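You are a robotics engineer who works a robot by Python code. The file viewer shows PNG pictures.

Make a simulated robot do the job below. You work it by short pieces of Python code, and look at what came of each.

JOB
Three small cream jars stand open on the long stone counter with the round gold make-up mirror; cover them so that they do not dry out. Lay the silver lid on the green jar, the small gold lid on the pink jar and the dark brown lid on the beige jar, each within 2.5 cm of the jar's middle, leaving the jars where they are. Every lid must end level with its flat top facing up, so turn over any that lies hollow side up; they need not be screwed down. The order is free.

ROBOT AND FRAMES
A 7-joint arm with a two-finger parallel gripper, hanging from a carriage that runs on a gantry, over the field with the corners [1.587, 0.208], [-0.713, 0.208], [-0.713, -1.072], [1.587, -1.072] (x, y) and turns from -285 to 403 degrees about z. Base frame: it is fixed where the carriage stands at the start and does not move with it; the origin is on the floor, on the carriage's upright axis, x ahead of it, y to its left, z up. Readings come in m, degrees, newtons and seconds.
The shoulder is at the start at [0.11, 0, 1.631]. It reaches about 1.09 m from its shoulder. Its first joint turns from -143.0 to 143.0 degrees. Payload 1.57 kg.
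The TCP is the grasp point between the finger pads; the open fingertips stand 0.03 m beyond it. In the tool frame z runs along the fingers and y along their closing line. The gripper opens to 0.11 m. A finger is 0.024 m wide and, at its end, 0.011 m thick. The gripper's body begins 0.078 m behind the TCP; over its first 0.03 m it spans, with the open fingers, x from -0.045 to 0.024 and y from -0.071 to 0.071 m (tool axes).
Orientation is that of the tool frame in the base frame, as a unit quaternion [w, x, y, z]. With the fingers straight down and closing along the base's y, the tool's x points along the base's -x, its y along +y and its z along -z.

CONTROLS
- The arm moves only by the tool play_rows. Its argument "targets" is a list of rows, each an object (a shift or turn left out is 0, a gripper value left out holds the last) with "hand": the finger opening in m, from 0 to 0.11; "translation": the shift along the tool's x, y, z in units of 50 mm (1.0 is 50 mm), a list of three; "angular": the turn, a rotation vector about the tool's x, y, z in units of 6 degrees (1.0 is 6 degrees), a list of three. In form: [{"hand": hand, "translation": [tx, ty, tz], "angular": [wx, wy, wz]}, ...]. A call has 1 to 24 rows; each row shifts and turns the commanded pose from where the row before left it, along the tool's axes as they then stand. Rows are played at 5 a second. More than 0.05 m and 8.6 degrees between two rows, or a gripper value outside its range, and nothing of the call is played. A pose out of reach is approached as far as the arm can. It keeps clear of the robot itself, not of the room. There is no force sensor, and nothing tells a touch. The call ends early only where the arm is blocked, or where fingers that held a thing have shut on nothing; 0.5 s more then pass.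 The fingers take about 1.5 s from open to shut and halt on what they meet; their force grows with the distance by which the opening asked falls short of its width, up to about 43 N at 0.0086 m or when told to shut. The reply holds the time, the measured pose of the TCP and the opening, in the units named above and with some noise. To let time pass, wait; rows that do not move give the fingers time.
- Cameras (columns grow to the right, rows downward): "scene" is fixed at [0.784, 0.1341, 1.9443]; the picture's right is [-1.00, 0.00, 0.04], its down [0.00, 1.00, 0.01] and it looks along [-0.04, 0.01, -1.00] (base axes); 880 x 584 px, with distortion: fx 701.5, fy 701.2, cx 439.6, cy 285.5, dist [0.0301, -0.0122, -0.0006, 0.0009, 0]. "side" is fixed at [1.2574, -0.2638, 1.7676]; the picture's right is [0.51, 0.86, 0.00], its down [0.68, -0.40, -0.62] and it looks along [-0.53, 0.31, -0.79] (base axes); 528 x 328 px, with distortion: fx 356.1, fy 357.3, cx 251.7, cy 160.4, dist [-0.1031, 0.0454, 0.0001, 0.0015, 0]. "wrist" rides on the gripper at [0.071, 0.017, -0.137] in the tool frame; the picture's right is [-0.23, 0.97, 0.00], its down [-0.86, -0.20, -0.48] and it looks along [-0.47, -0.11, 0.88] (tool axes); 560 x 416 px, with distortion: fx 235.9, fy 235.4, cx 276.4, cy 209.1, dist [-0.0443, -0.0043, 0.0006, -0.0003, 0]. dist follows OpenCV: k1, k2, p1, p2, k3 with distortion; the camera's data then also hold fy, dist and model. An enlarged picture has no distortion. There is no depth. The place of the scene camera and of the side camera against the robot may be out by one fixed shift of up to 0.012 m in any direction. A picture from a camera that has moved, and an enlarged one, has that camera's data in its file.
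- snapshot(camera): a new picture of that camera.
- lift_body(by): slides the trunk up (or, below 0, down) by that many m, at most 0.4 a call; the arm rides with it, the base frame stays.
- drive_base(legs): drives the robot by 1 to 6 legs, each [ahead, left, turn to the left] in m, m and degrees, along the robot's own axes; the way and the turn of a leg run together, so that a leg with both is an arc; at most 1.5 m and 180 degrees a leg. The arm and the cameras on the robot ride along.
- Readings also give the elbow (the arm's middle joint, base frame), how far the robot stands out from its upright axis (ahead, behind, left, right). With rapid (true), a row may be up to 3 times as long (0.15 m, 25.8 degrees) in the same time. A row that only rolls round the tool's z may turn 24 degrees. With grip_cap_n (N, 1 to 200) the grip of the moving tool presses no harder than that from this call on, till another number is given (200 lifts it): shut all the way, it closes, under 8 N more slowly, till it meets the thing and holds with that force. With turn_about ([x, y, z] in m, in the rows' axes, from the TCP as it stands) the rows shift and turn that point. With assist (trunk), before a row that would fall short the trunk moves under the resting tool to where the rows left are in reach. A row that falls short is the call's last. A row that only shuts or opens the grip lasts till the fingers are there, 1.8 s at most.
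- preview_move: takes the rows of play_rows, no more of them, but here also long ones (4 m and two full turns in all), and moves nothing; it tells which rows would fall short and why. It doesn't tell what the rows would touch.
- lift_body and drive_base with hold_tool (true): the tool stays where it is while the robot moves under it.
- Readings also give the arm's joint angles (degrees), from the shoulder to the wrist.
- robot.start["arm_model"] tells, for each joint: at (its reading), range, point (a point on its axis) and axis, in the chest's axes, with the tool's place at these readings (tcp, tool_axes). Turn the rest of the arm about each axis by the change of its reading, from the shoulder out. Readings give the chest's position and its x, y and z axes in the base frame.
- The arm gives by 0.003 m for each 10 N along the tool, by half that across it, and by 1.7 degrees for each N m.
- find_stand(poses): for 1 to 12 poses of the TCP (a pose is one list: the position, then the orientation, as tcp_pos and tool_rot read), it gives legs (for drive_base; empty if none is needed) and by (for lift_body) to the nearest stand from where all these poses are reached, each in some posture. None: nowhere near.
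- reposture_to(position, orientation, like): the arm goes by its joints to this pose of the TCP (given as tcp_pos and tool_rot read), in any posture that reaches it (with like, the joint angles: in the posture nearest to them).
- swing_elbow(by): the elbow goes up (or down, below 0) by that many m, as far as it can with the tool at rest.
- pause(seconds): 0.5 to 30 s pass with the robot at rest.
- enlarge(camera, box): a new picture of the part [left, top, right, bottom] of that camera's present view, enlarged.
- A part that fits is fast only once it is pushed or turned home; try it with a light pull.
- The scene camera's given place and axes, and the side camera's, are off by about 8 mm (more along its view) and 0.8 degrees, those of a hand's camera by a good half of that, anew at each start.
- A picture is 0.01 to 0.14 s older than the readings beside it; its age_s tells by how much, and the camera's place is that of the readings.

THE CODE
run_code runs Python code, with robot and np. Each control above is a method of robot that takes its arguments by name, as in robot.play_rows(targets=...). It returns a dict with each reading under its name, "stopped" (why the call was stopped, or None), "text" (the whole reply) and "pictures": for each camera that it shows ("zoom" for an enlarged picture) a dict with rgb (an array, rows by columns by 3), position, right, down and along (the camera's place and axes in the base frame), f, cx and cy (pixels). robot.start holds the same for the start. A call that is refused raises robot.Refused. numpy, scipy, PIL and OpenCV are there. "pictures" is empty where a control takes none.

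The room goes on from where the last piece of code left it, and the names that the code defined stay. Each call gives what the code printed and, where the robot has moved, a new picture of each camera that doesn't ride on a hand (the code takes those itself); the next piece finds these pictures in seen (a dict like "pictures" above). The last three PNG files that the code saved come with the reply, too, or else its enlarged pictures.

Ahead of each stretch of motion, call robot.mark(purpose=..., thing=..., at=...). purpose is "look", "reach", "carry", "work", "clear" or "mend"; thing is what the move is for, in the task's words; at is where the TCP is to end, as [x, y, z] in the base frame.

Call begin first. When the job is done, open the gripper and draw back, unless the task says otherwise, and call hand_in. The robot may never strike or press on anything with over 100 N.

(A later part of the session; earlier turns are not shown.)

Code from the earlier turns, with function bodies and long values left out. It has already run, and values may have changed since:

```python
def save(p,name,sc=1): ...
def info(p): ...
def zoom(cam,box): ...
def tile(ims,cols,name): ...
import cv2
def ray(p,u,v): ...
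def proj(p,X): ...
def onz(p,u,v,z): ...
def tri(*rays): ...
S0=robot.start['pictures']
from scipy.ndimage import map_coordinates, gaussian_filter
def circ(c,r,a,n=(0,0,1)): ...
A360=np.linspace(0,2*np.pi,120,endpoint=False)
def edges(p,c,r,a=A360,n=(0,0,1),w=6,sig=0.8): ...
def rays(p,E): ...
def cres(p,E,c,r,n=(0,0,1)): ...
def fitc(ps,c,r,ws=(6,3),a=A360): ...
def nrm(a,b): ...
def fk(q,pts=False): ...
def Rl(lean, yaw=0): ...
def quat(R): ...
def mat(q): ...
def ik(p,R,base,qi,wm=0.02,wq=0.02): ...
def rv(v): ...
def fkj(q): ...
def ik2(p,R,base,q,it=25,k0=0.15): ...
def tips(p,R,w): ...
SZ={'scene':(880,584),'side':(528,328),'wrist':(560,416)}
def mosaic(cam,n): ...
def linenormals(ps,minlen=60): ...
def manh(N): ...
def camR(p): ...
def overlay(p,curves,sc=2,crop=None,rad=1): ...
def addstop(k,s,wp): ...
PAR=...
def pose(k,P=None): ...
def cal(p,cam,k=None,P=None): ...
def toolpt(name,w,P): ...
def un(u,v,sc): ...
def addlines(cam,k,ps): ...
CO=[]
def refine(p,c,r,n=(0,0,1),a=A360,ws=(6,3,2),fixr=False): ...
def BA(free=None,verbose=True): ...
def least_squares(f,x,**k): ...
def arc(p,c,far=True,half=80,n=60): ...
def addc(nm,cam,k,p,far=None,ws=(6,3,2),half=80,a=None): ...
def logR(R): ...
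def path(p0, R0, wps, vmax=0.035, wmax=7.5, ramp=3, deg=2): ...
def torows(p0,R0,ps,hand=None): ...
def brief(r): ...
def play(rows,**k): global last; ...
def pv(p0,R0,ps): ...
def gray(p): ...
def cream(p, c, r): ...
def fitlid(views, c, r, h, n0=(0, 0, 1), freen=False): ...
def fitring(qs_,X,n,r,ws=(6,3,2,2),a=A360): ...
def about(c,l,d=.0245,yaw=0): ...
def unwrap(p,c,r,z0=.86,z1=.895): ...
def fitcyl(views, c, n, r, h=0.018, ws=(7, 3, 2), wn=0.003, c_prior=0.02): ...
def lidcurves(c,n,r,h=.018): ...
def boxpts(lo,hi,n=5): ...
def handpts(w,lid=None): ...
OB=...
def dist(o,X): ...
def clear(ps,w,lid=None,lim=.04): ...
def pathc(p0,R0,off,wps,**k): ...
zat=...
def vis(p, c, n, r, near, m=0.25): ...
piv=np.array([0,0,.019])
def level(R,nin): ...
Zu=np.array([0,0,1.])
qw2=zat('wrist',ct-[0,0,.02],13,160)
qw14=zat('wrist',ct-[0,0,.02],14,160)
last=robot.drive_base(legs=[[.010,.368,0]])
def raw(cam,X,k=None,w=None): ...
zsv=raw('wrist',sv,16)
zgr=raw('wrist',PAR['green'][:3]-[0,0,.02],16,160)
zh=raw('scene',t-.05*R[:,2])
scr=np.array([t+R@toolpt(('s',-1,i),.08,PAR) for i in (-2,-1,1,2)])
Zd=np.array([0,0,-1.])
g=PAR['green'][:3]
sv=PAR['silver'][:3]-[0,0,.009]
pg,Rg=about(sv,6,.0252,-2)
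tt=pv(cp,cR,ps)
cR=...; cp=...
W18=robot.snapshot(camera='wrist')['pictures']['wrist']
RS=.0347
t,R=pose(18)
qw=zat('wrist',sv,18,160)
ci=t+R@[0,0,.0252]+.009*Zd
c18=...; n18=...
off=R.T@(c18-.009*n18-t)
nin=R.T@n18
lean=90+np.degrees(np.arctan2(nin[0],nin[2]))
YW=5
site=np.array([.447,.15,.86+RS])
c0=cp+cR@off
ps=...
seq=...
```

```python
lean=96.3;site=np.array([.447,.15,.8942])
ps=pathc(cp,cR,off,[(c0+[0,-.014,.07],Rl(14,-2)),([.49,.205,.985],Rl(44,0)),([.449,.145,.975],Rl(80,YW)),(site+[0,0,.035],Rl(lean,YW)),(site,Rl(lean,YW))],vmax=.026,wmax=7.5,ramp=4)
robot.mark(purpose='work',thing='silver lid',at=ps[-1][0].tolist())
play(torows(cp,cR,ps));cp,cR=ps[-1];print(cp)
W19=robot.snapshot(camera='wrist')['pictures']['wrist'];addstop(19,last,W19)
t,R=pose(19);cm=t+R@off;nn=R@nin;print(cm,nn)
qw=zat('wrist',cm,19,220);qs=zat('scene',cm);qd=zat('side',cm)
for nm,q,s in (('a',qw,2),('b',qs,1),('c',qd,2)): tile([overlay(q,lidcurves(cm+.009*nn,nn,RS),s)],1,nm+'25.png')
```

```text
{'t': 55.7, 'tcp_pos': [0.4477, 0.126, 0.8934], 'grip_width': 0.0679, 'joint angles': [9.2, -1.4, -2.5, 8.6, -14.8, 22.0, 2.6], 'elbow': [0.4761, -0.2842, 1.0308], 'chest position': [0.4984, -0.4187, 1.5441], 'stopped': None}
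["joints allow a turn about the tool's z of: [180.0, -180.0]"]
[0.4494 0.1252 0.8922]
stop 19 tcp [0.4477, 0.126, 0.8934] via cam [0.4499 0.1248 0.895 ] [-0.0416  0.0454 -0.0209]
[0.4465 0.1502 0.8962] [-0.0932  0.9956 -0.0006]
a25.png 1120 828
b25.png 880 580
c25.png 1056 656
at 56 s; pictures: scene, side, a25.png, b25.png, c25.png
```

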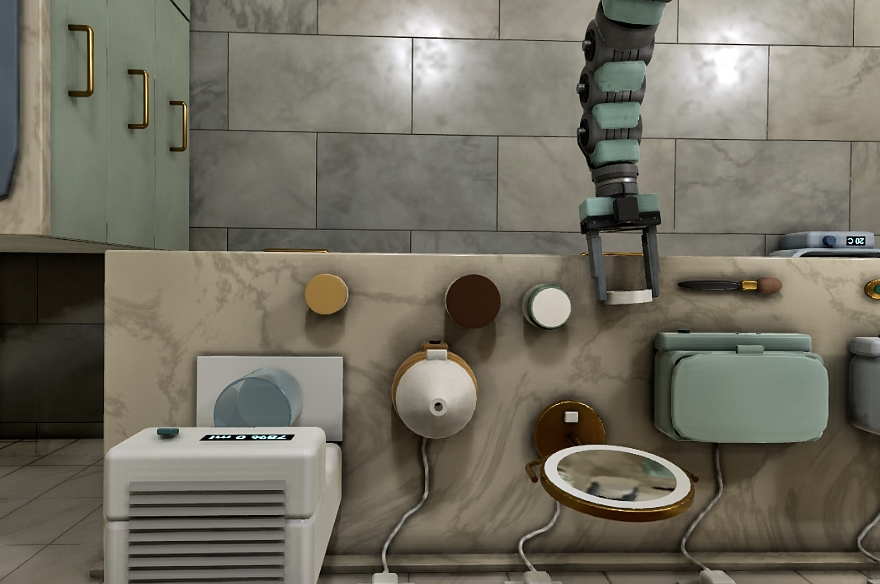

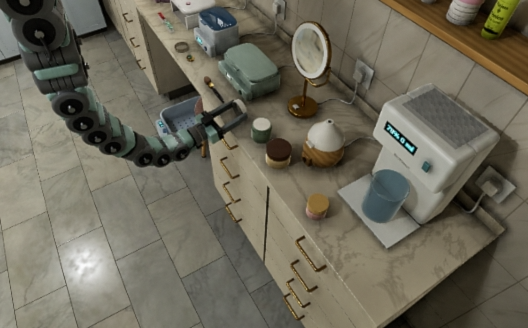

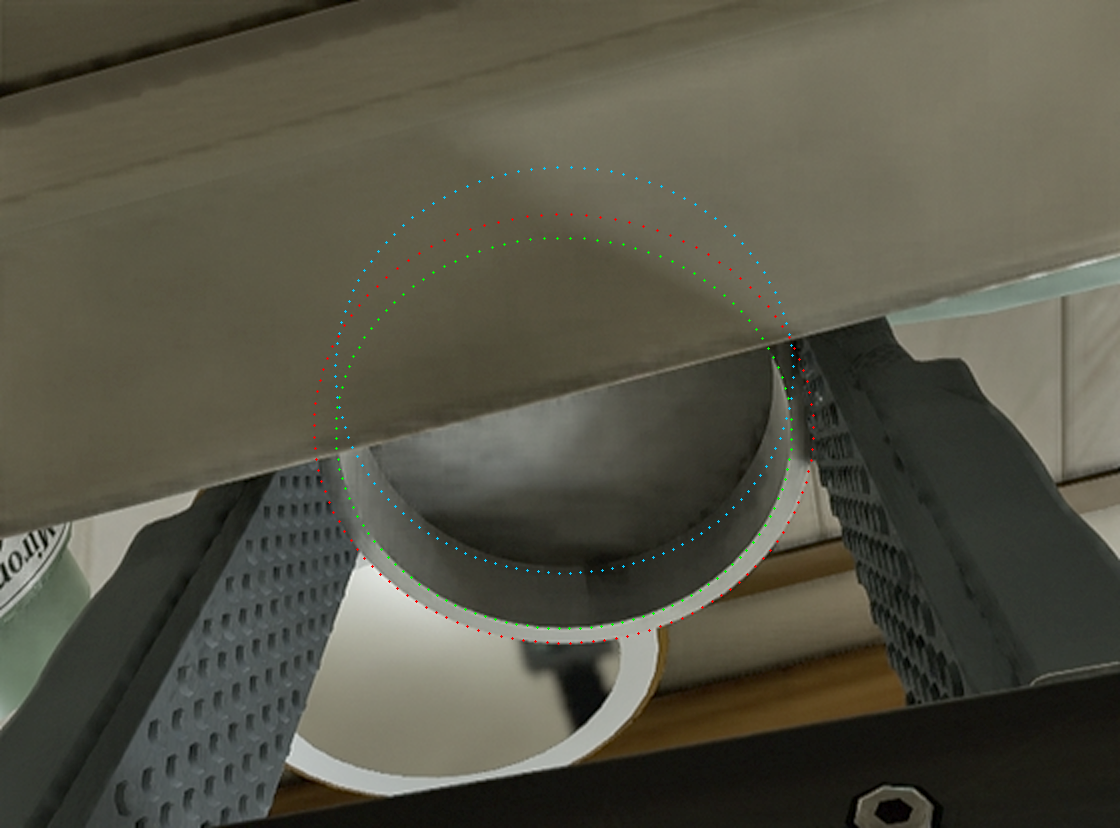

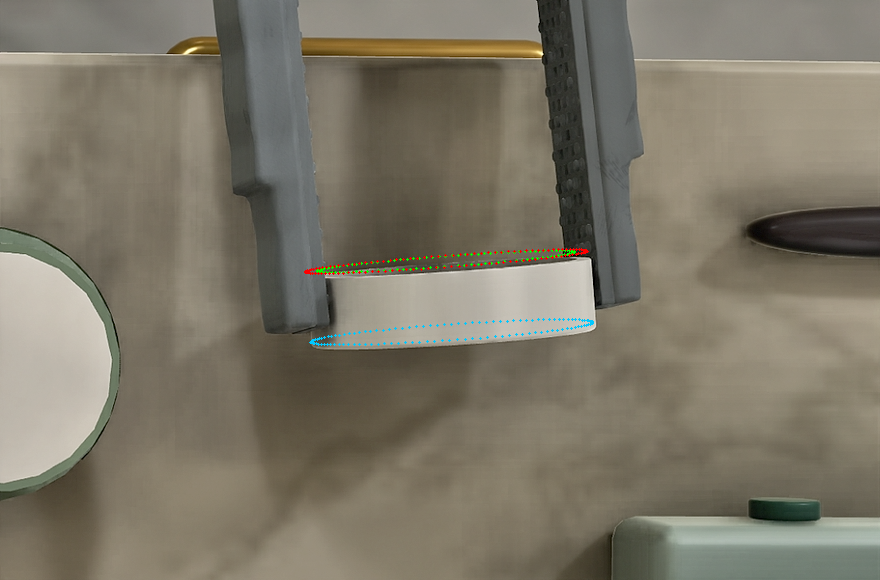

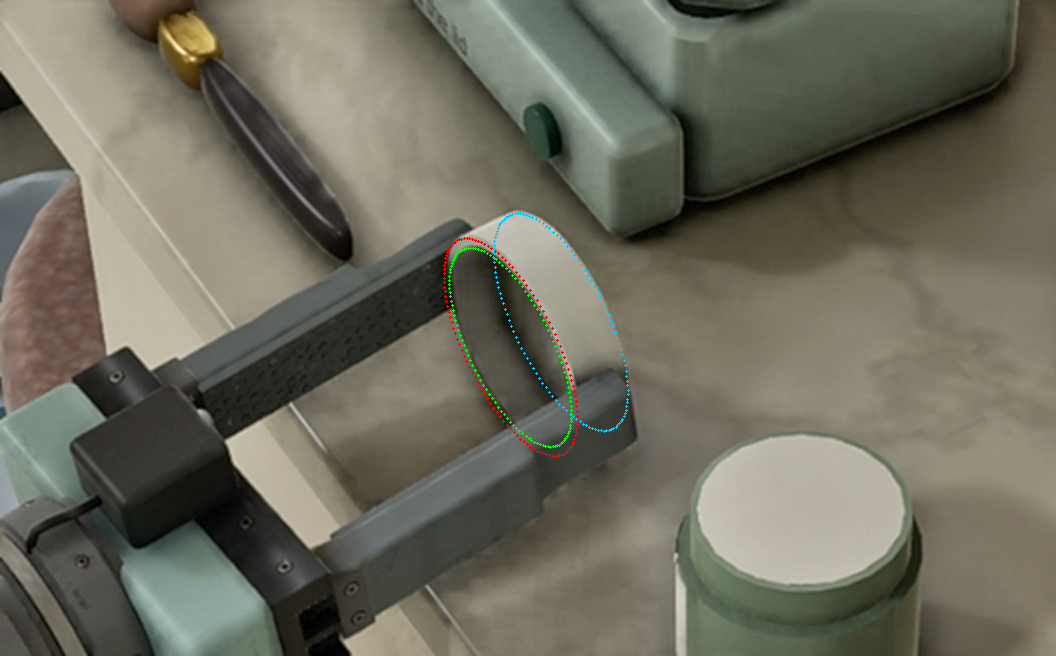

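```python
def zedge(q,uv,y=.0895):
    o,d=ray(q,*uv);return o+d*(y-o[1])/d[1]
for uv in ((560,395),(100,510),(1000,288)): print(zedge(qw,un(*uv,2)))
print('stop13',zedge(qw2,un(500,208,2)),'stop14',zedge(qw14,un(500,223,2)))
c19,n19=fitcyl([(qd,.018,RS-.003,A360),(qd,.0004,RS-.0002,vis(qd,cm,nn,RS,True)),(qs,.0004,RS-.0002,vis(qs,cm,nn,RS,True)),(qs,.018,RS,vis(qs,cm,nn,RS,True))],cm+.009*nn+[-.0007,.0013,0],nn,RS,ws=(3,2),wn=.02)
```

```text
[0.4435 0.0895 0.8598]
[0.4849 0.0895 0.8595]
[0.4051 0.0895 0.8603]
stop13 [0.8854 0.0895 0.8601] stop14 [0.8856 0.0895 0.8595]
lid top [0.4444 0.1607 0.8956] n [-0.0892  0.9959  0.0112] res mm 0.33
at 56 s; pictures: none, as the robot has not moved
```

```python
p1=cp-[0,0,.0006]
play(torows(cp,cR,[(p1,cR)])+[{'hand':.088}]);cp=p1
W20=robot.snapshot(camera='wrist')['pictures']['wrist'];addstop(20,last,W20)
cm=np.array([.4455,.1515,.8944])
qs=zat('scene',cm);qd=zat('side',cm)
for nm,q,s in (('b',qs,1),('c',qd,2)): tile([overlay(q,lidcurves(cm+.009*nn,nn,RS),s)],1,nm+'26.png')
```

```text
{'t': 56.7, 'tcp_pos': [0.4479, 0.1265, 0.8922], 'grip_width': 0.0879, 'joint angles': [9.2, -1.4, -2.5, 8.5, -14.7, 22.0, 2.6], 'elbow': [0.4765, -0.2787, 1.0321], 'chest position': [0.4984, -0.4188, 1.5441], 'stopped': None}
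["joints allow a turn about the tool's z of: [180.0, -180.0]"]
stop 20 tcp [0.4479, 0.1265, 0.8922] via cam [0.4486 0.1261 0.8932] [0.0647 0.004  0.0568]
b26.png 880 580
c26.png 1056 656
at 57 s; pictures: scene, side, b26.png, c26.png
```

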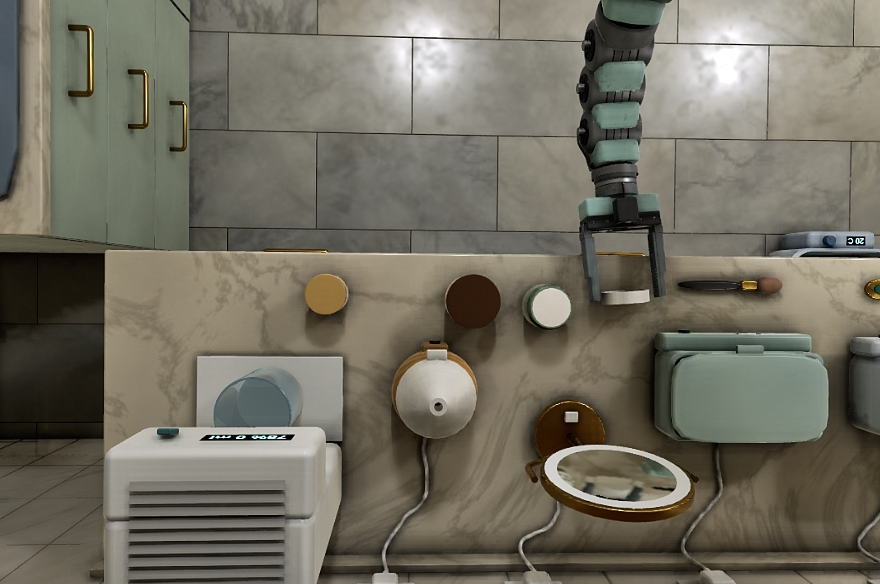

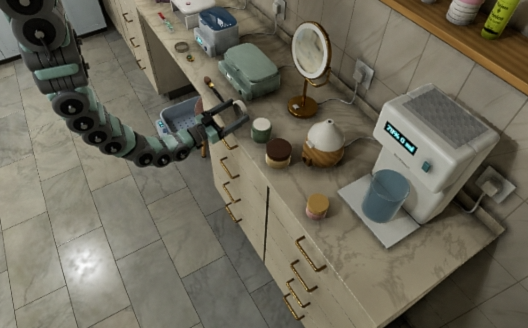

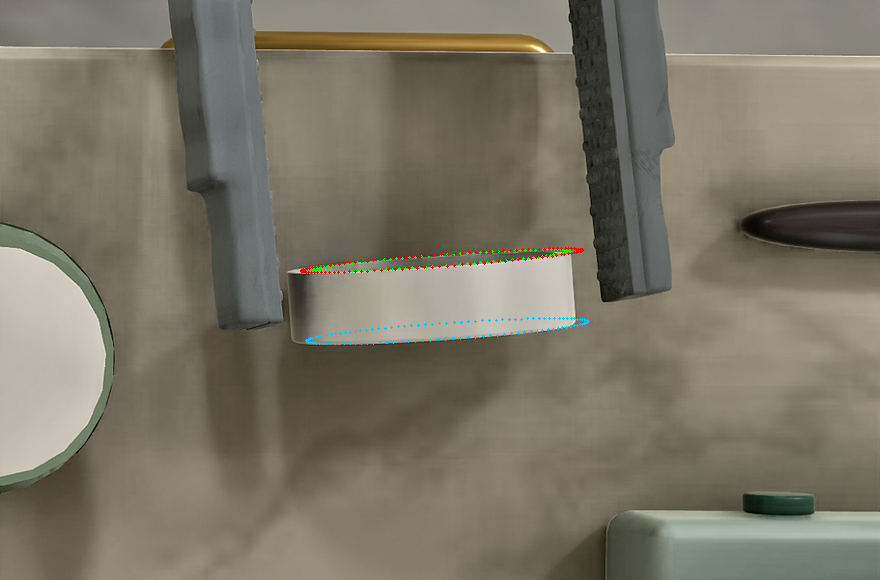

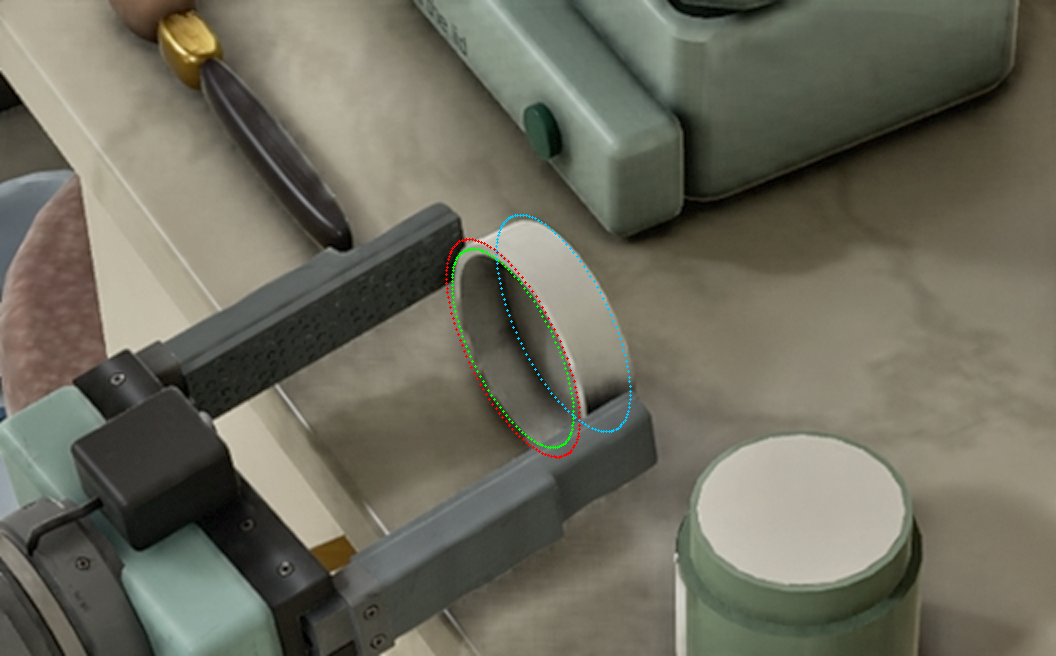

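```python
g=cm+[.0034,.0003,0];n0=Rl(90,YW)[:,2]
qw=zat('wrist',g,20,220);qs=zat('scene',g);qd=zat('side',g)
up=A360[circ(g,1,A360,n0)[:,2]-g[2]>.1]
c20,n20=fitcyl([(qw,.018,RS-.003,up),(qw,.018,RS,up),(qd,.0004,RS-.0002,vis(qd,g,n0,RS,True)),(qs,.0004,RS-.0002,vis(qs,g,n0,RS,True))],g+.009*n0,n0,RS,ws=(3,2,2),wn=.02)
assert np.linalg.norm(c20-g-.009*n0)<.002
gp=c20-.0058*n0;R2=Rl(0,YW)
c0=cp+cR@piv;lat=((gp-c0)@cR[:,1])*cR[:,1]
ps=pathc(cp,cR,piv,[(c0+lat+.002*n0,Rl(87,YW)),(gp,Rl(45,YW)),(gp,R2)],wmax=7.8)
clear(ps,.092)
tt=pv(cp,cR,ps);print(tt)
if tt=='every row is in reach':
    robot.mark(purpose='reach',thing='silver lid',at=ps[-1][0].tolist())
    play(torows(cp,cR,ps,hand={0:.092}));cp,cR=ps[-1];print(cp)
    W21=robot.snapshot(camera='wrist')['pictures']['wrist'];addstop(21,last,W21)
    qw=zat('wrist',c20,21,190)
    tile([overlay(qw,lidcurves(c20,n20,RS),2)],1,'a27.png')
```

```text
lid top [0.4485 0.1613 0.8952] n [-0.0858  0.9963  0.0004] res mm 0.09
16 rows; finger-green 22@14, finger-box 36@9, body-box 40@15, finger-counter 16@0, body-counter 32@0, finger-brush 21@0
every row is in reach
{'t': 60.6, 'tcp_pos': [0.4501, 0.1562, 0.9144], 'grip_width': 0.0919, 'joint angles': [-11.4, 6.1, 8.6, 24.0, 18.2, -38.0, 9.5], 'elbow': [0.5055, -0.054, 1.1652], 'chest position': [0.4973, -0.4187, 1.5442], 'stopped': None}
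["joints allow a turn about the tool's z of: [190.0, -190.0]"]
[0.4491 0.1556 0.9142]
stop 21 tcp [0.4501, 0.1562, 0.9144] via cam [0.4501 0.1559 0.9147] [ 0.0944  0.0099 -0.0104]
a27.png 1120 828
at 61 s; pictures: scene, side, a27.png
```

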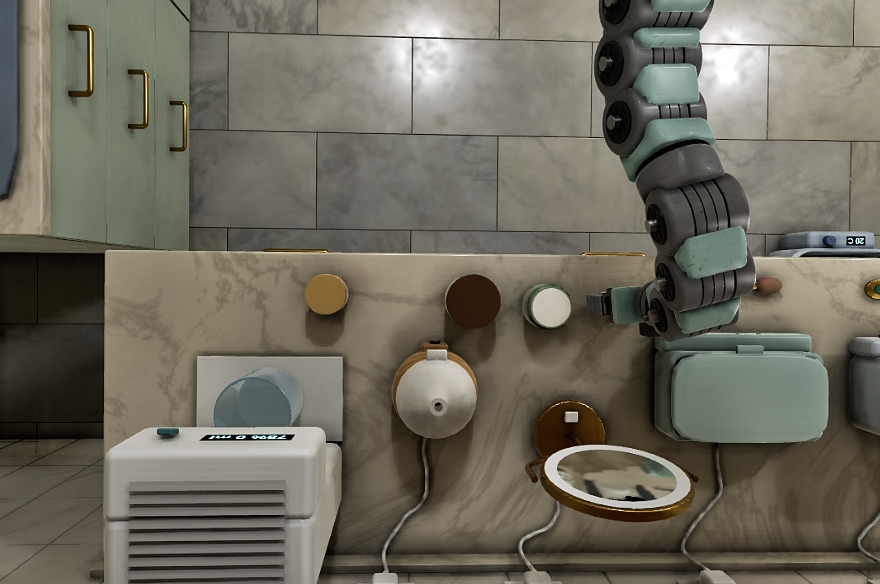

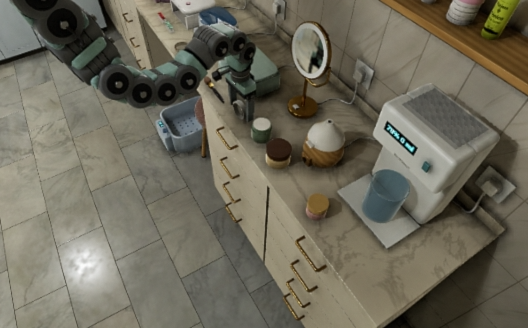

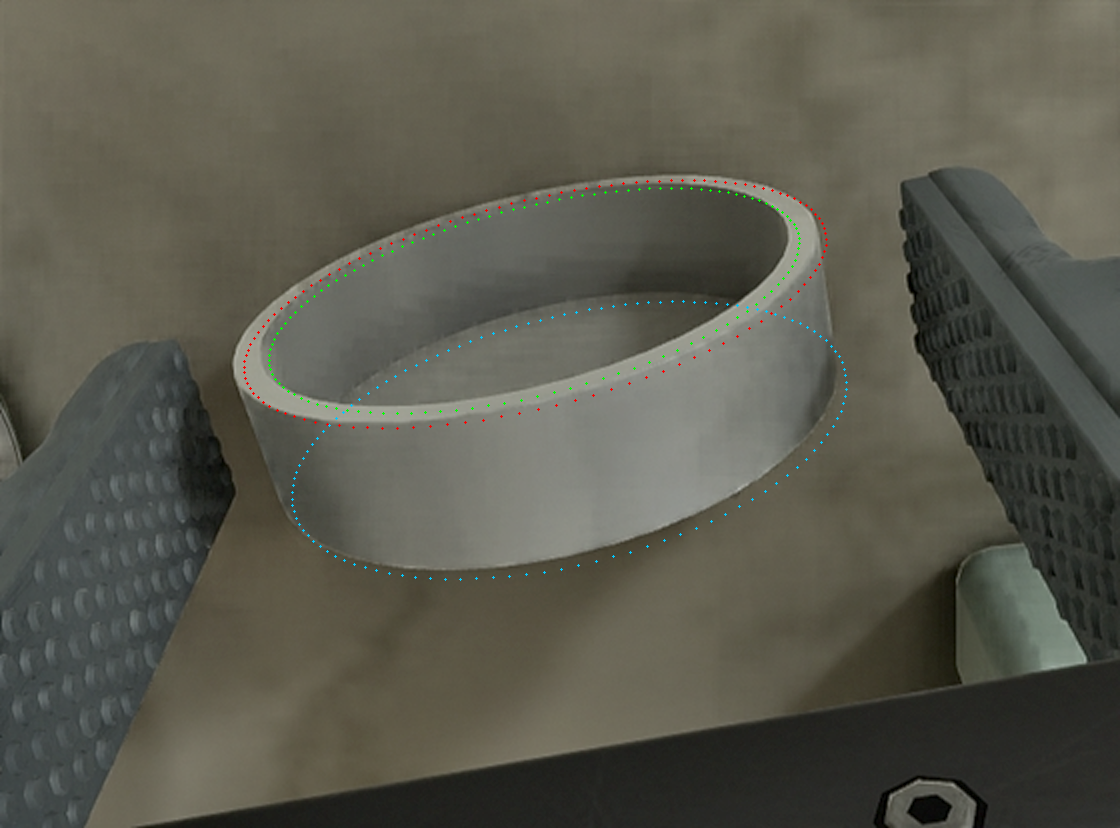

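```python
play([{'hand':0.}],grip_cap_n=15)
W22=robot.snapshot(camera='wrist')['pictures']['wrist'];addstop(22,last,W22)
t,R=pose(22);qw=zat('wrist',c20,22,160);ci=t+R@[.0048-.009,0,.0195];ni=-R[:,0]
c22,n22=fitcyl([(qw,.018,RS-.003,A360),(qw,.018,RS,A360),(qw,.0005,RS-.0002,vis(qw,ci,ni,RS,True))],ci,ni,RS,ws=(4,3,2))
tile([overlay(qw,lidcurves(c22,n22,RS),2)],1,'a28.png')
off=R.T@(c22-.009*n22-t);nin=R.T@n22;print('in hand',off,nin)
JG=PAR['green'][:3].copy();cream(zat('scene',JG),JG,.0286);print(JG)
Rp=level(Rl(90,-8),nin);c0=cp+cR@off;hov=JG+[0,0,.017]
ps=pathc(cp,cR,off,[(c0+[0,0,.045],Rl(12,YW)),([.465,.155,.985],Rl(45,3)),(hov+[-.005,0,.04],Rl(82,-6)),(hov,Rp)],vmax=.026,wmax=7.5,ramp=3)
clear(ps,.07,(off,nin,RS));clear(ps[:-3],.07,(off,nin,RS));print(pv(cp,cR,ps))
```

```text
{'t': 62.7, 'tcp_pos': [0.4504, 0.1562, 0.9146], 'grip_width': 0.0693, 'joint angles': [-11.4, 6.1, 8.6, 23.9, 18.2, -38.0, 9.5], 'elbow': [0.5055, -0.054, 1.1652], 'chest position': [0.4973, -0.4186, 1.5442], 'stopped': None}
["joints allow a turn about the tool's z of: [190.0, -190.0]"]
stop 22 tcp [0.4504, 0.1562, 0.9146] via cam [0.4504 0.1559 0.9149] [ 0.0764  0.0537 -0.0281]
lid top [0.4499 0.1596 0.8975] n [-0.0898  0.9959  0.0087] res mm 0.18
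a28.png 1120 828
in hand [0.0054 0.0001 0.0174] [-0.9999 -0.0001 -0.0113]
[0.5671 0.168  0.0285] 120
[0.5672 0.1679 0.9212]
16 rows; finger-beige 26@15, finger-green 11@15, lid-green 8@15, finger-box 33@4, lid-box 37@5, finger-counter 28@0, lid-counter 6@0, finger-brush 39@0
13 rows; finger-green 32@1, lid-green 32@12, finger-box 33@4, lid-box 37@5, finger-counter 28@0, lid-counter 6@0, finger-brush 39@0
every row is in reach
at 63 s; pictures: scene, side, a28.png
```

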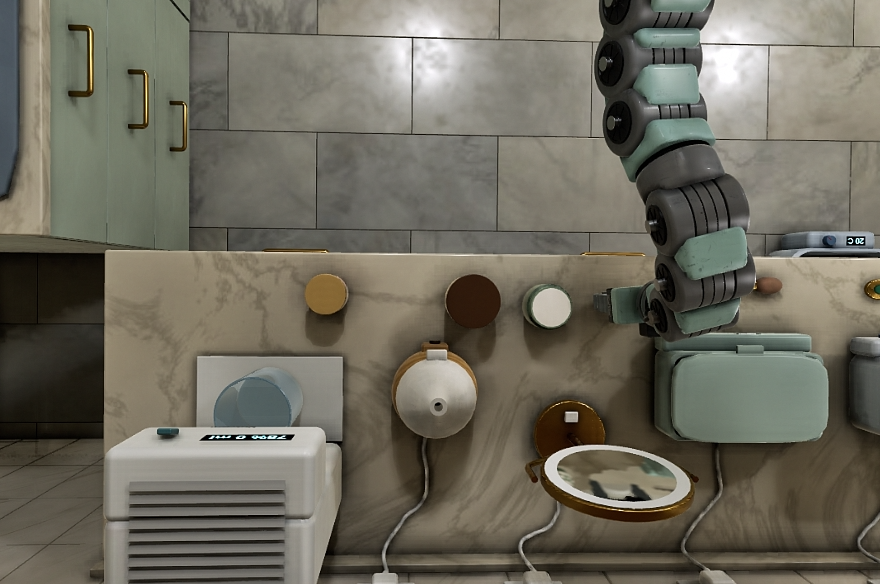

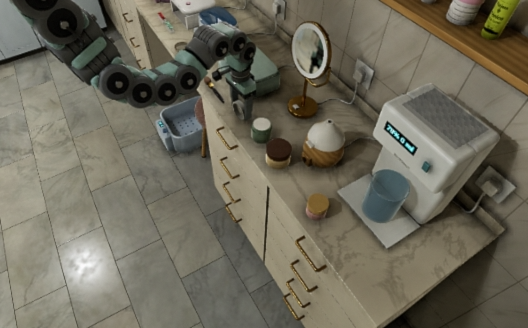

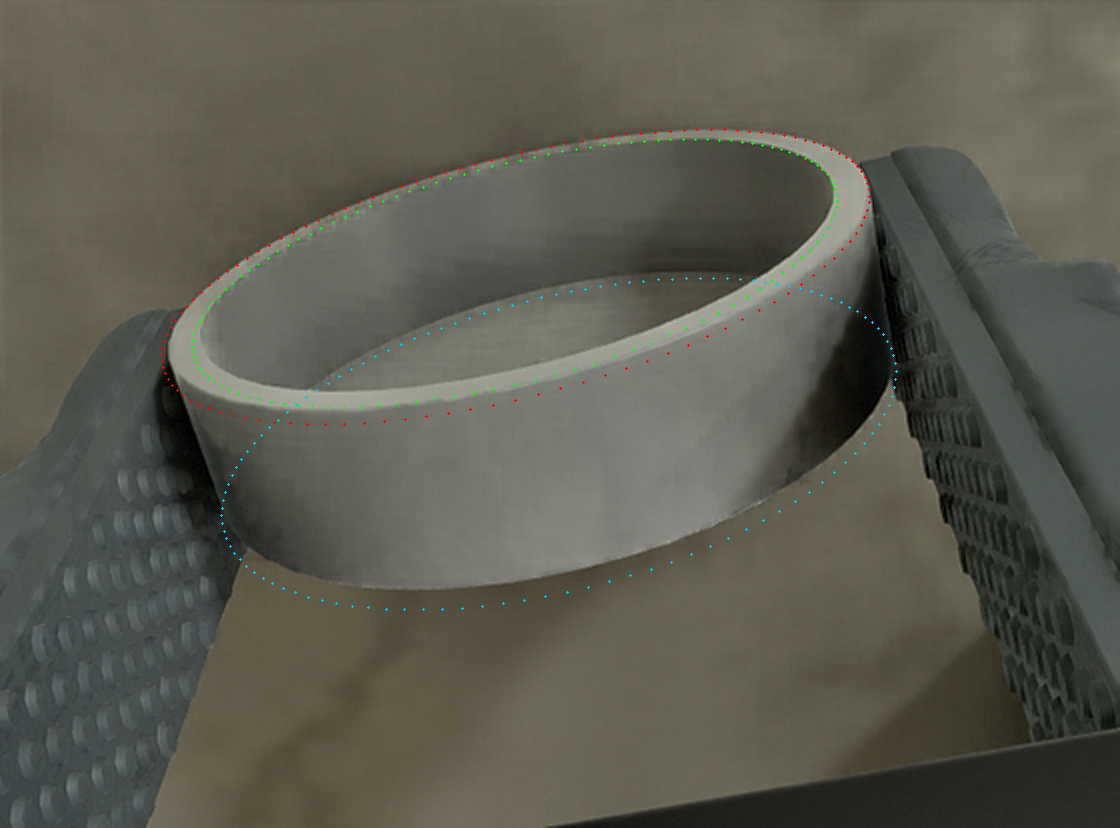

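```python
qw=zat('wrist',c20,22,160)
def score(q,c,n,r):
    g=cv2.GaussianBlur(gray(q),(0,0),1.);m=np.hypot(cv2.Sobel(g,cv2.CV_32F,1,0),cv2.Sobel(g,cv2.CV_32F,0,1))
    P=proj(q,np.r_[circ(c-.018*n,r,A360,n),circ(c-.018*n,r-.003,A360,n)]);return map_coordinates(m,[P[:,1],P[:,0]],order=1).mean()
best=[]
for dx in (.0055,.0062):
    for tl in (0,.02):
        ci=t+R@[dx-.009,0,.0195];ni=R@np.array([-1,0,tl])/np.hypot(1,tl)
        c_,n_=fitcyl([(qw,.018,RS-.003,A360),(qw,.018,RS,A360)],ci,ni,RS,ws=(3,2,2,2),wn=.001);best.append((score(qw,c_,n_,RS),c_,n_))
print([round(b[0],1) for b in best]);_,c22,n22=max(best,key=lambda b:b[0])
tile([overlay(qw,lidcurves(c22,n22,RS),2)],1,'a29.png')
off=R.T@(c22-.009*n22-t);nin=R.T@n22;print('in hand',off,nin)
```

```text
lid top [0.4499 0.16   0.8937] n [-0.0836  0.9965  0.0027] res mm 0.19
lid top [0.4499 0.16   0.8951] n [-0.096   0.9953 -0.0127] res mm 0.18
lid top [0.45   0.1585 0.8959] n [-0.0828  0.9966 -0.0056] res mm 0.19
lid top [0.4499 0.1587 0.8954] n [-0.0815  0.9966 -0.0086] res mm 0.19
[np.float32(87.5), np.float32(69.8), np.float32(70.1), np.float32(68.7)]
a29.png 1120 828
in hand [0.005  0.0001 0.0211] [-1.     -0.0064 -0.0054]
at 63 s; pictures: a29.png
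```

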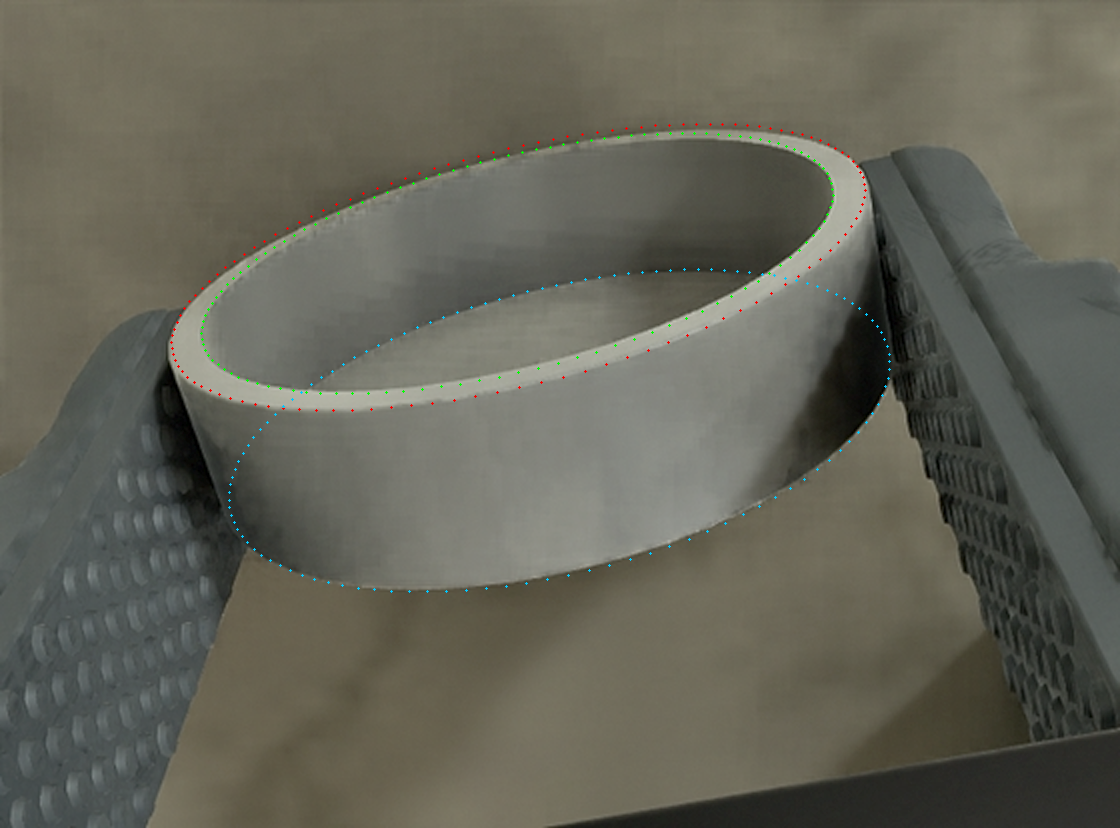

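```python
nin=np.array([-1,0,.006]);nin/=np.linalg.norm(nin);off=np.array([.005,0,.0206])
Rp=level(Rl(90,-8),nin);c0=cp+cR@off;hov=JG+[0,0,.017]
ps=pathc(cp,cR,off,[(c0+[0,0,.045],Rl(12,YW)),([.465,.155,.985],Rl(45,3)),(hov+[-.005,0,.04],Rl(82,-6)),(hov,Rp)],vmax=.026,wmax=7.5,ramp=3)
tt=pv(cp,cR,ps);print(tt)
if tt=='every row is in reach':
    robot.mark(purpose='carry',thing='silver lid',at=(ps[-1][0]-[0,0,.02]).tolist())
    play(torows(cp,cR,ps));cp,cR=ps[-1];print(cp)
    W23=robot.snapshot(camera='wrist')['pictures']['wrist'];addstop(23,last,W23)
    t,R=pose(23);nn=R@nin;ct=t+R@off+.009*nn;print(ct,nn)
    qw=zat('wrist',ct-[0,0,.02],23,170);qs=zat('scene',ct)
    aa=np.radians(np.r_[np.linspace(80,150,40),np.linspace(200,265,40)])
    cc,rr,E=refine(qs,ct-[0,0,.0005],RS-.0001,a=aa,ws=(6,3,2),fixr=True);print('scene lid',cc,rr,len(E),'jar',JG)
    jc=[circ(JG,.0308,A360),circ(JG-[0,0,.016],.0342,A360)]
    tile([overlay(qw,lidcurves(ct,nn,RS)+jc,2)],1,'a30.png');tile([overlay(qs,[circ(cc,rr,A360)],2)],1,'b30.png')
```

```text
every row is in reach
{'t': 66.4, 'tcp_pos': [0.5649, 0.1481, 0.9445], 'grip_width': 0.0693, 'joint angles': [20.3, -5.0, -2.3, 17.7, -21.7, 11.7, 13.6], 'elbow': [0.4775, -0.3044, 1.0475], 'chest position': [0.4984, -0.4192, 1.5454], 'stopped': None}
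["joints allow a turn about the tool's z of: [200.0, -210.0]"]
[0.5644 0.1475 0.9431]
stop 23 tcp [0.5649, 0.1481, 0.9445] via cam [0.5657 0.1473 0.9449] [-0.0392 -0.0193  0.0537]
[0.5681 0.1682 0.9488] [0.0002 0.0026 1.    ]
scene lid [0.5665 0.1681 0.9483] 0.0346 68 jar [0.5672 0.1679 0.9212]
a30.png 1120 828
b30.png 1760 1160
at 66 s; pictures: scene, side, a30.png, b30.png
```

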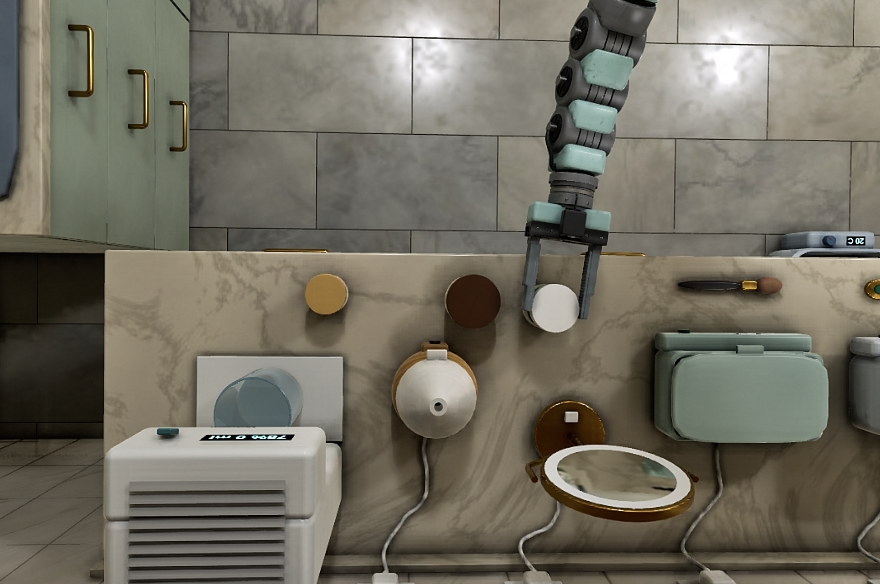

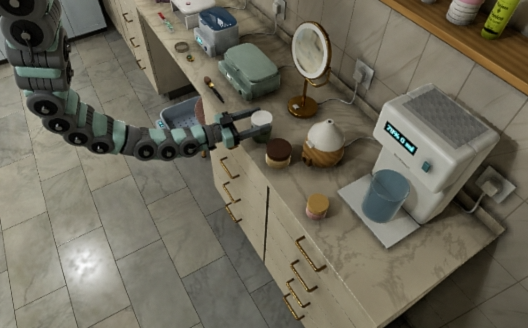

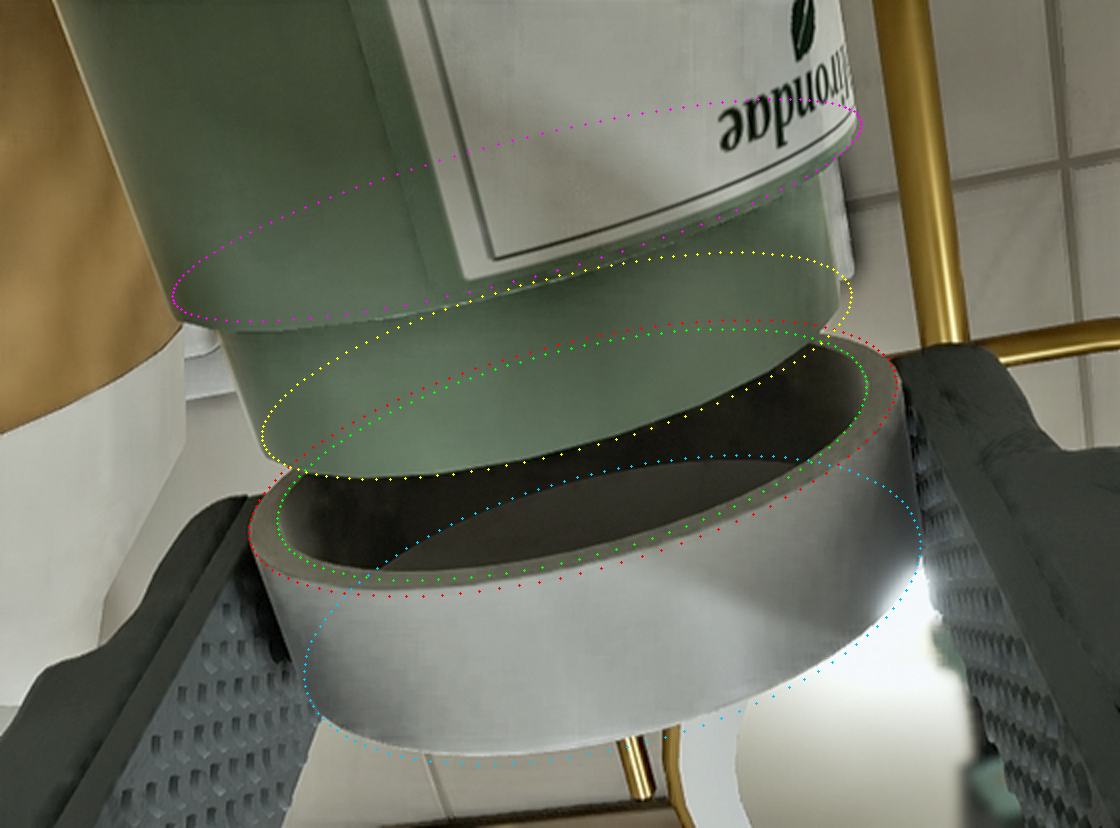

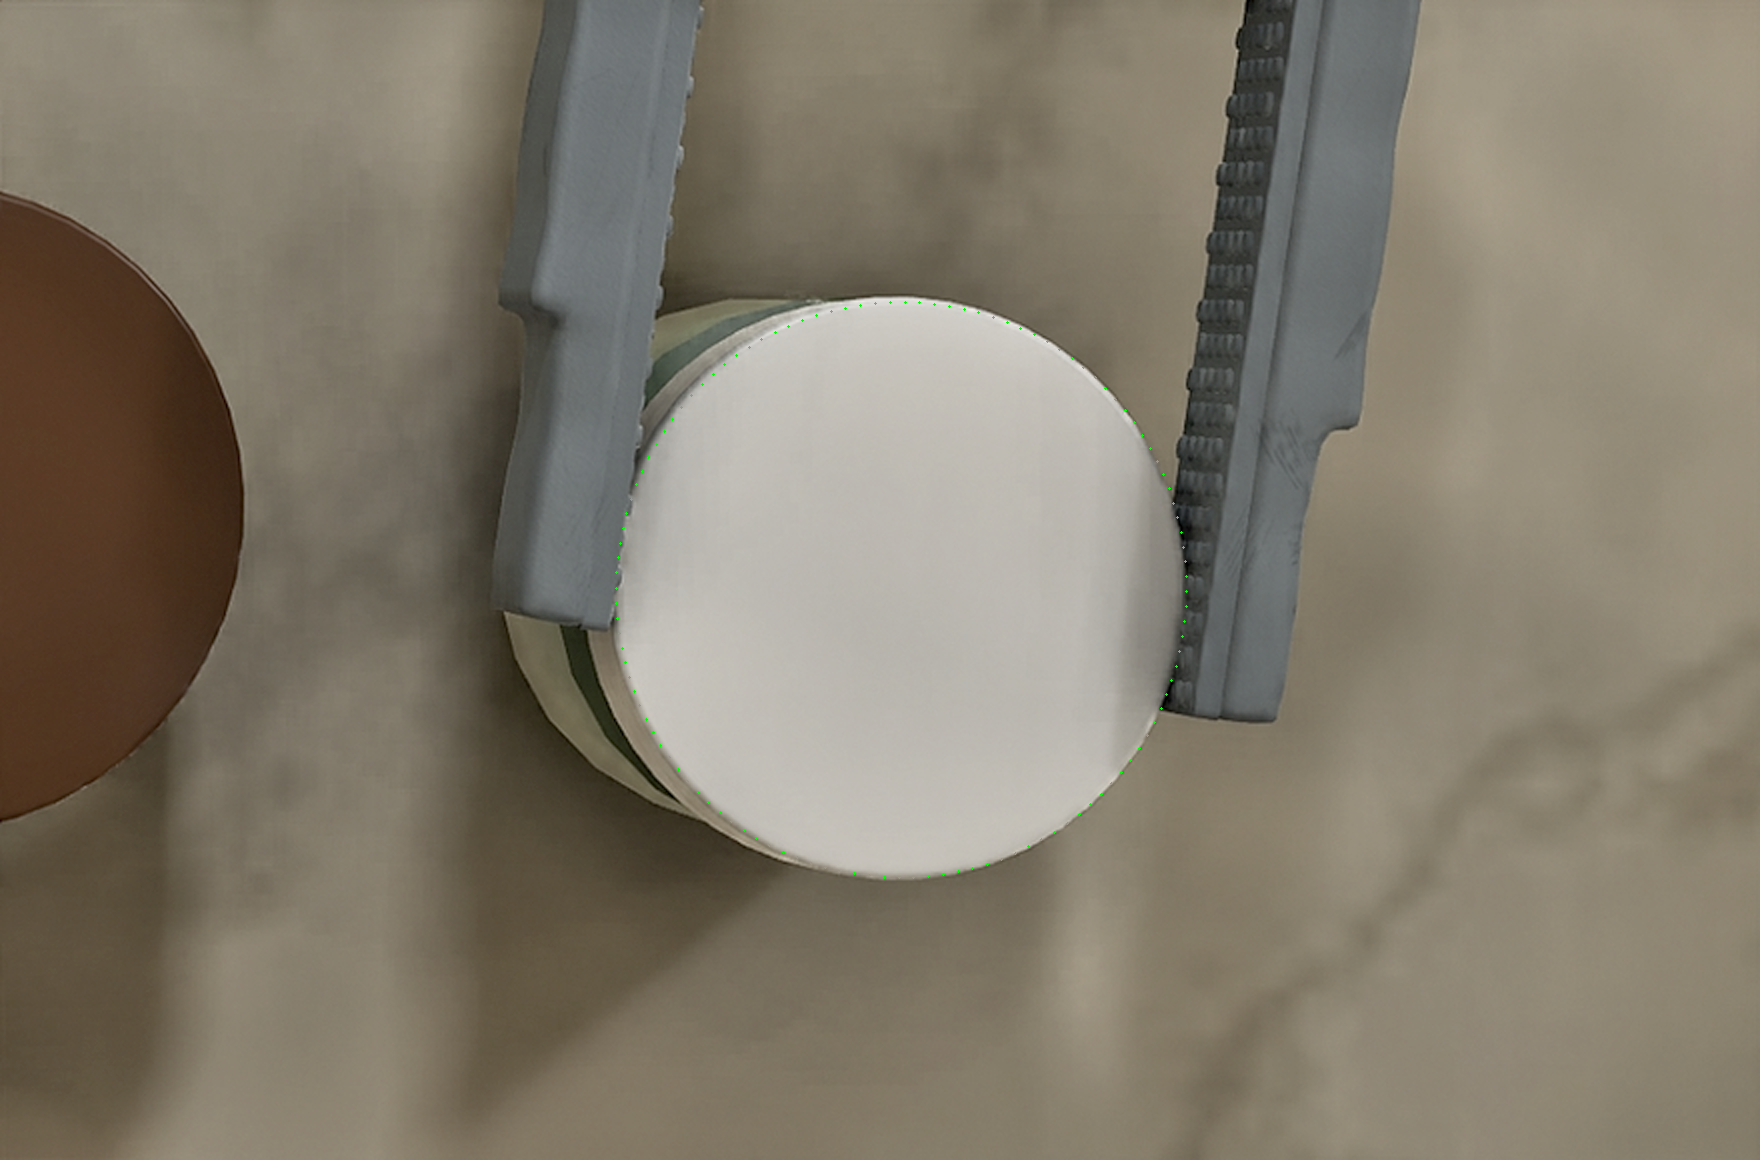

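```python
d=np.array([0,-.0003,-.0198])
ps=path(cp,cR,[(cp+[d[0],d[1],-.004],cR),(cp+d,cR)],vmax=.008,ramp=2)
play(torows(cp,cR,ps));cp=cp+d;print(cp)
W24=robot.snapshot(camera='wrist')['pictures']['wrist'];addstop(24,last,W24)
t,R=pose(24);nn=R@nin;ct=t+R@off+.009*nn;print(ct,nn)
qw=zat('wrist',ct-[0,0,.02],24,170)
tile([overlay(qw,lidcurves(ct,nn,RS)+jc,2)],1,'a31.png')
```

```text
{'t': 68.2, 'tcp_pos': [0.5648, 0.1484, 0.9244], 'grip_width': 0.0693, 'joint angles': [21.8, -4.0, -2.3, 15.7, -21.4, 13.5, 11.9], 'elbow': [0.4777, -0.295, 1.0456], 'chest position': [0.4984, -0.4188, 1.5455], 'stopped': None}
["joints allow a turn about the tool's z of: [190.0, -200.0]"]
[0.5644 0.1472 0.9233]
stop 24 tcp [0.5648, 0.1484, 0.9244] via cam [0.5658 0.1487 0.9238] [ 0.0935  0.0653 -0.1569]
[0.568  0.169  0.9282] [-0.0023  0.0006  1.    ]
a31.png 1120 828
at 68 s; pictures: scene, side, a31.png
```

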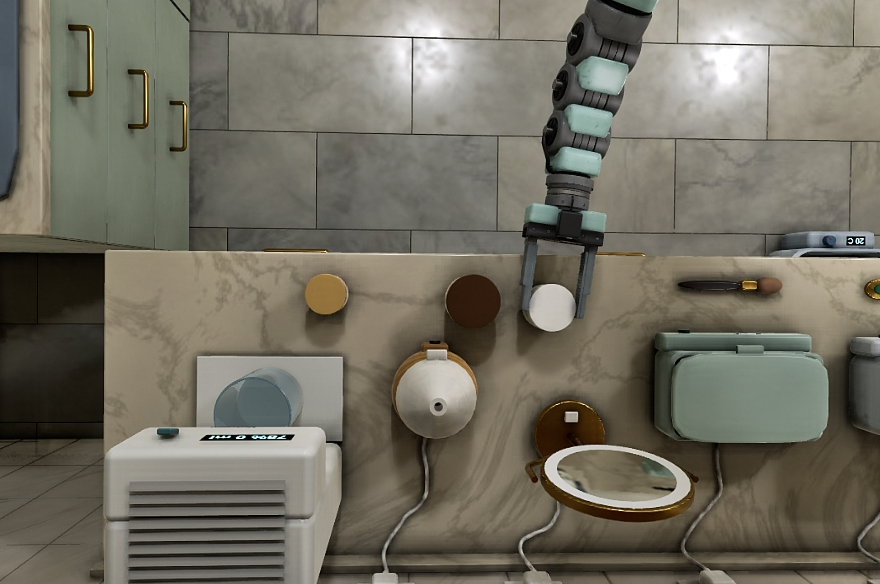

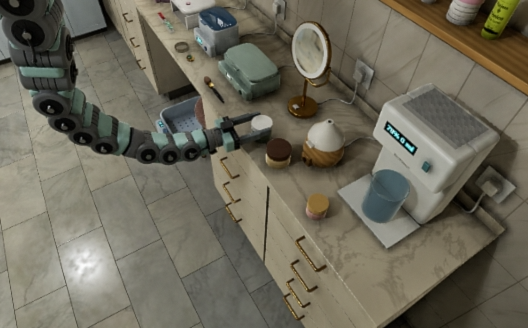

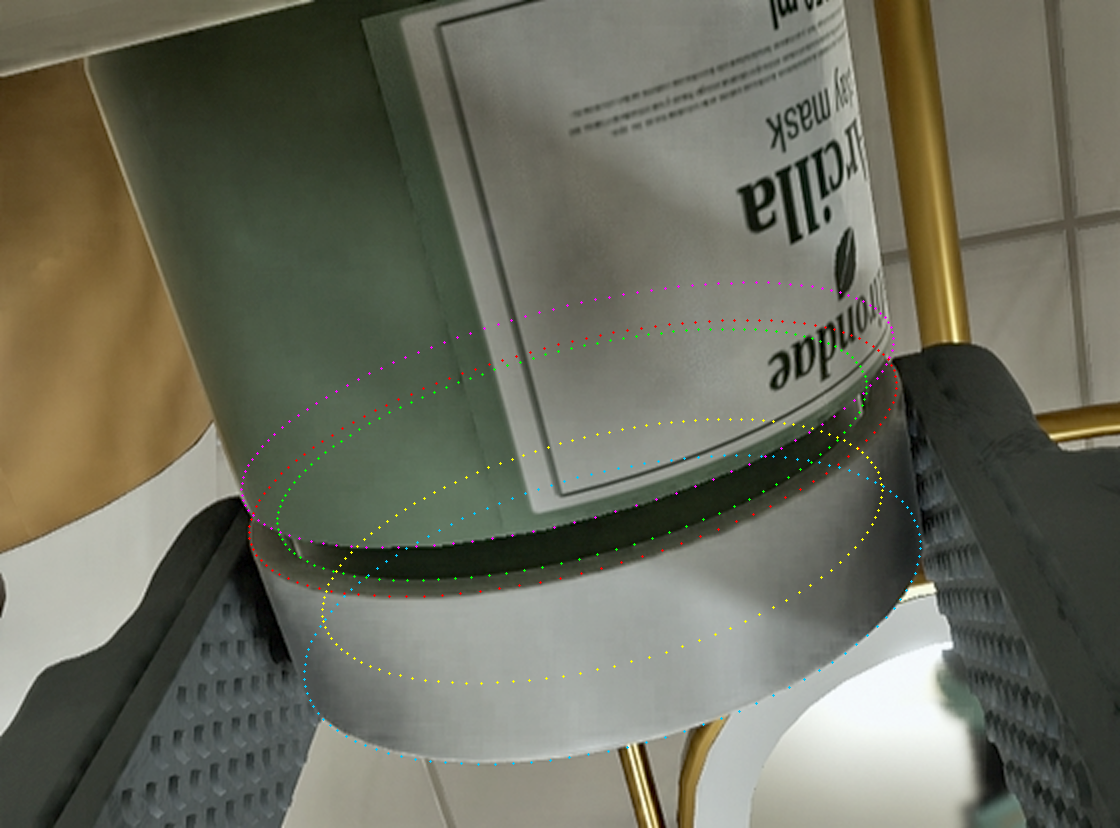

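```python
OB['green']=('c',.5675,.168,.035,.929)
end=np.array([.545,.0,1.01]);ps=path(cp,cR,[(cp-.045*cR[:,2]+[0,0,.02],Rl(87,-8)),(end,Rl(68,-8))],vmax=.032)
clear(ps,.09);tt=pv(cp,cR,ps);print(tt)
robot.mark(purpose='clear',thing='silver lid',at=end.tolist())
play([{'hand':.09}]);assert last['grip_width']>.085 and tt=='every row is in reach'
play(torows(cp,cR,ps,hand={3:.11}));cp,cR=ps[-1]
W25=robot.snapshot(camera='wrist')['pictures']['wrist'];addstop(25,last,W25)
fin={'gold':(np.array([.8996,.1506,.914]),.030),'brown':(np.array([.6822,.159,.9235]),.0398),'silver':(np.array([.5672,.1679,.9282]),RS)}
ims=[];ims2=[]
for k,(c,r) in fin.items():
    qd=zat('side',c-[0,0,.02]);qs=zat('scene',c)
    cc,rr,E=refine(qs,c,r,a=vis(qs,c,Zu,r,False,-.3),ws=(6,3,2));print(k,'off jar middle mm',np.round((cc-c)[:2]*1000,1),round(rr,4))
    ims.append(overlay(qd,[circ(c,r,A360),circ(c-[0,0,.018],r,vis(qd,c,Zu,r,True,0)),circ([c[0],c[1],.86],r-.001,vis(qd,c,Zu,r,True,0))],3,crop=[160,50,370,280]))
tile(ims,3,'a32.png')
save(zoom('wrist',[20,90,380,357]),'b32.png',2)
```

```text
9 rows; finger-beige 18@0, finger-green 10@0
every row is in reach
{'t': 70.0, 'tcp_pos': [0.5657, 0.147, 0.9231], 'grip_width': 0.0905, 'joint angles': [22.3, -4.0, -2.6, 15.5, -21.4, 13.7, 11.2], 'elbow': [0.4808, -0.2959, 1.0448], 'chest position': [0.4985, -0.4191, 1.5454], 'stopped': None}
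["joints allow a turn about the tool's z of: [190.0, -200.0]"]
{'t': 72.2, 'tcp_pos': [0.546, 0.0003, 1.0109], 'grip_width': 0.11, 'joint angles': [11.0, -16.8, 6.3, 33.9, -14.2, -6.0, 24.1], 'elbow': [0.5077, -0.4644, 1.1427], 'chest position': [0.4984, -0.4192, 1.5454], 'stopped': None}
["joints allow a turn about the tool's z of: [280.0, -280.0]"]
stop 25 tcp [0.546, 0.0003, 1.0109] via cam [0.547  0.0005 1.0119] [ 0.0192  0.0398 -0.0351]
gold off jar middle mm [-0.3  0.6] 0.03
brown off jar middle mm [0.5 0.8] 0.0399
silver off jar middle mm [0.1 0.8] 0.035
a32.png 630 690
at 72 s; pictures: scene, side, a32.png, b32.png
```

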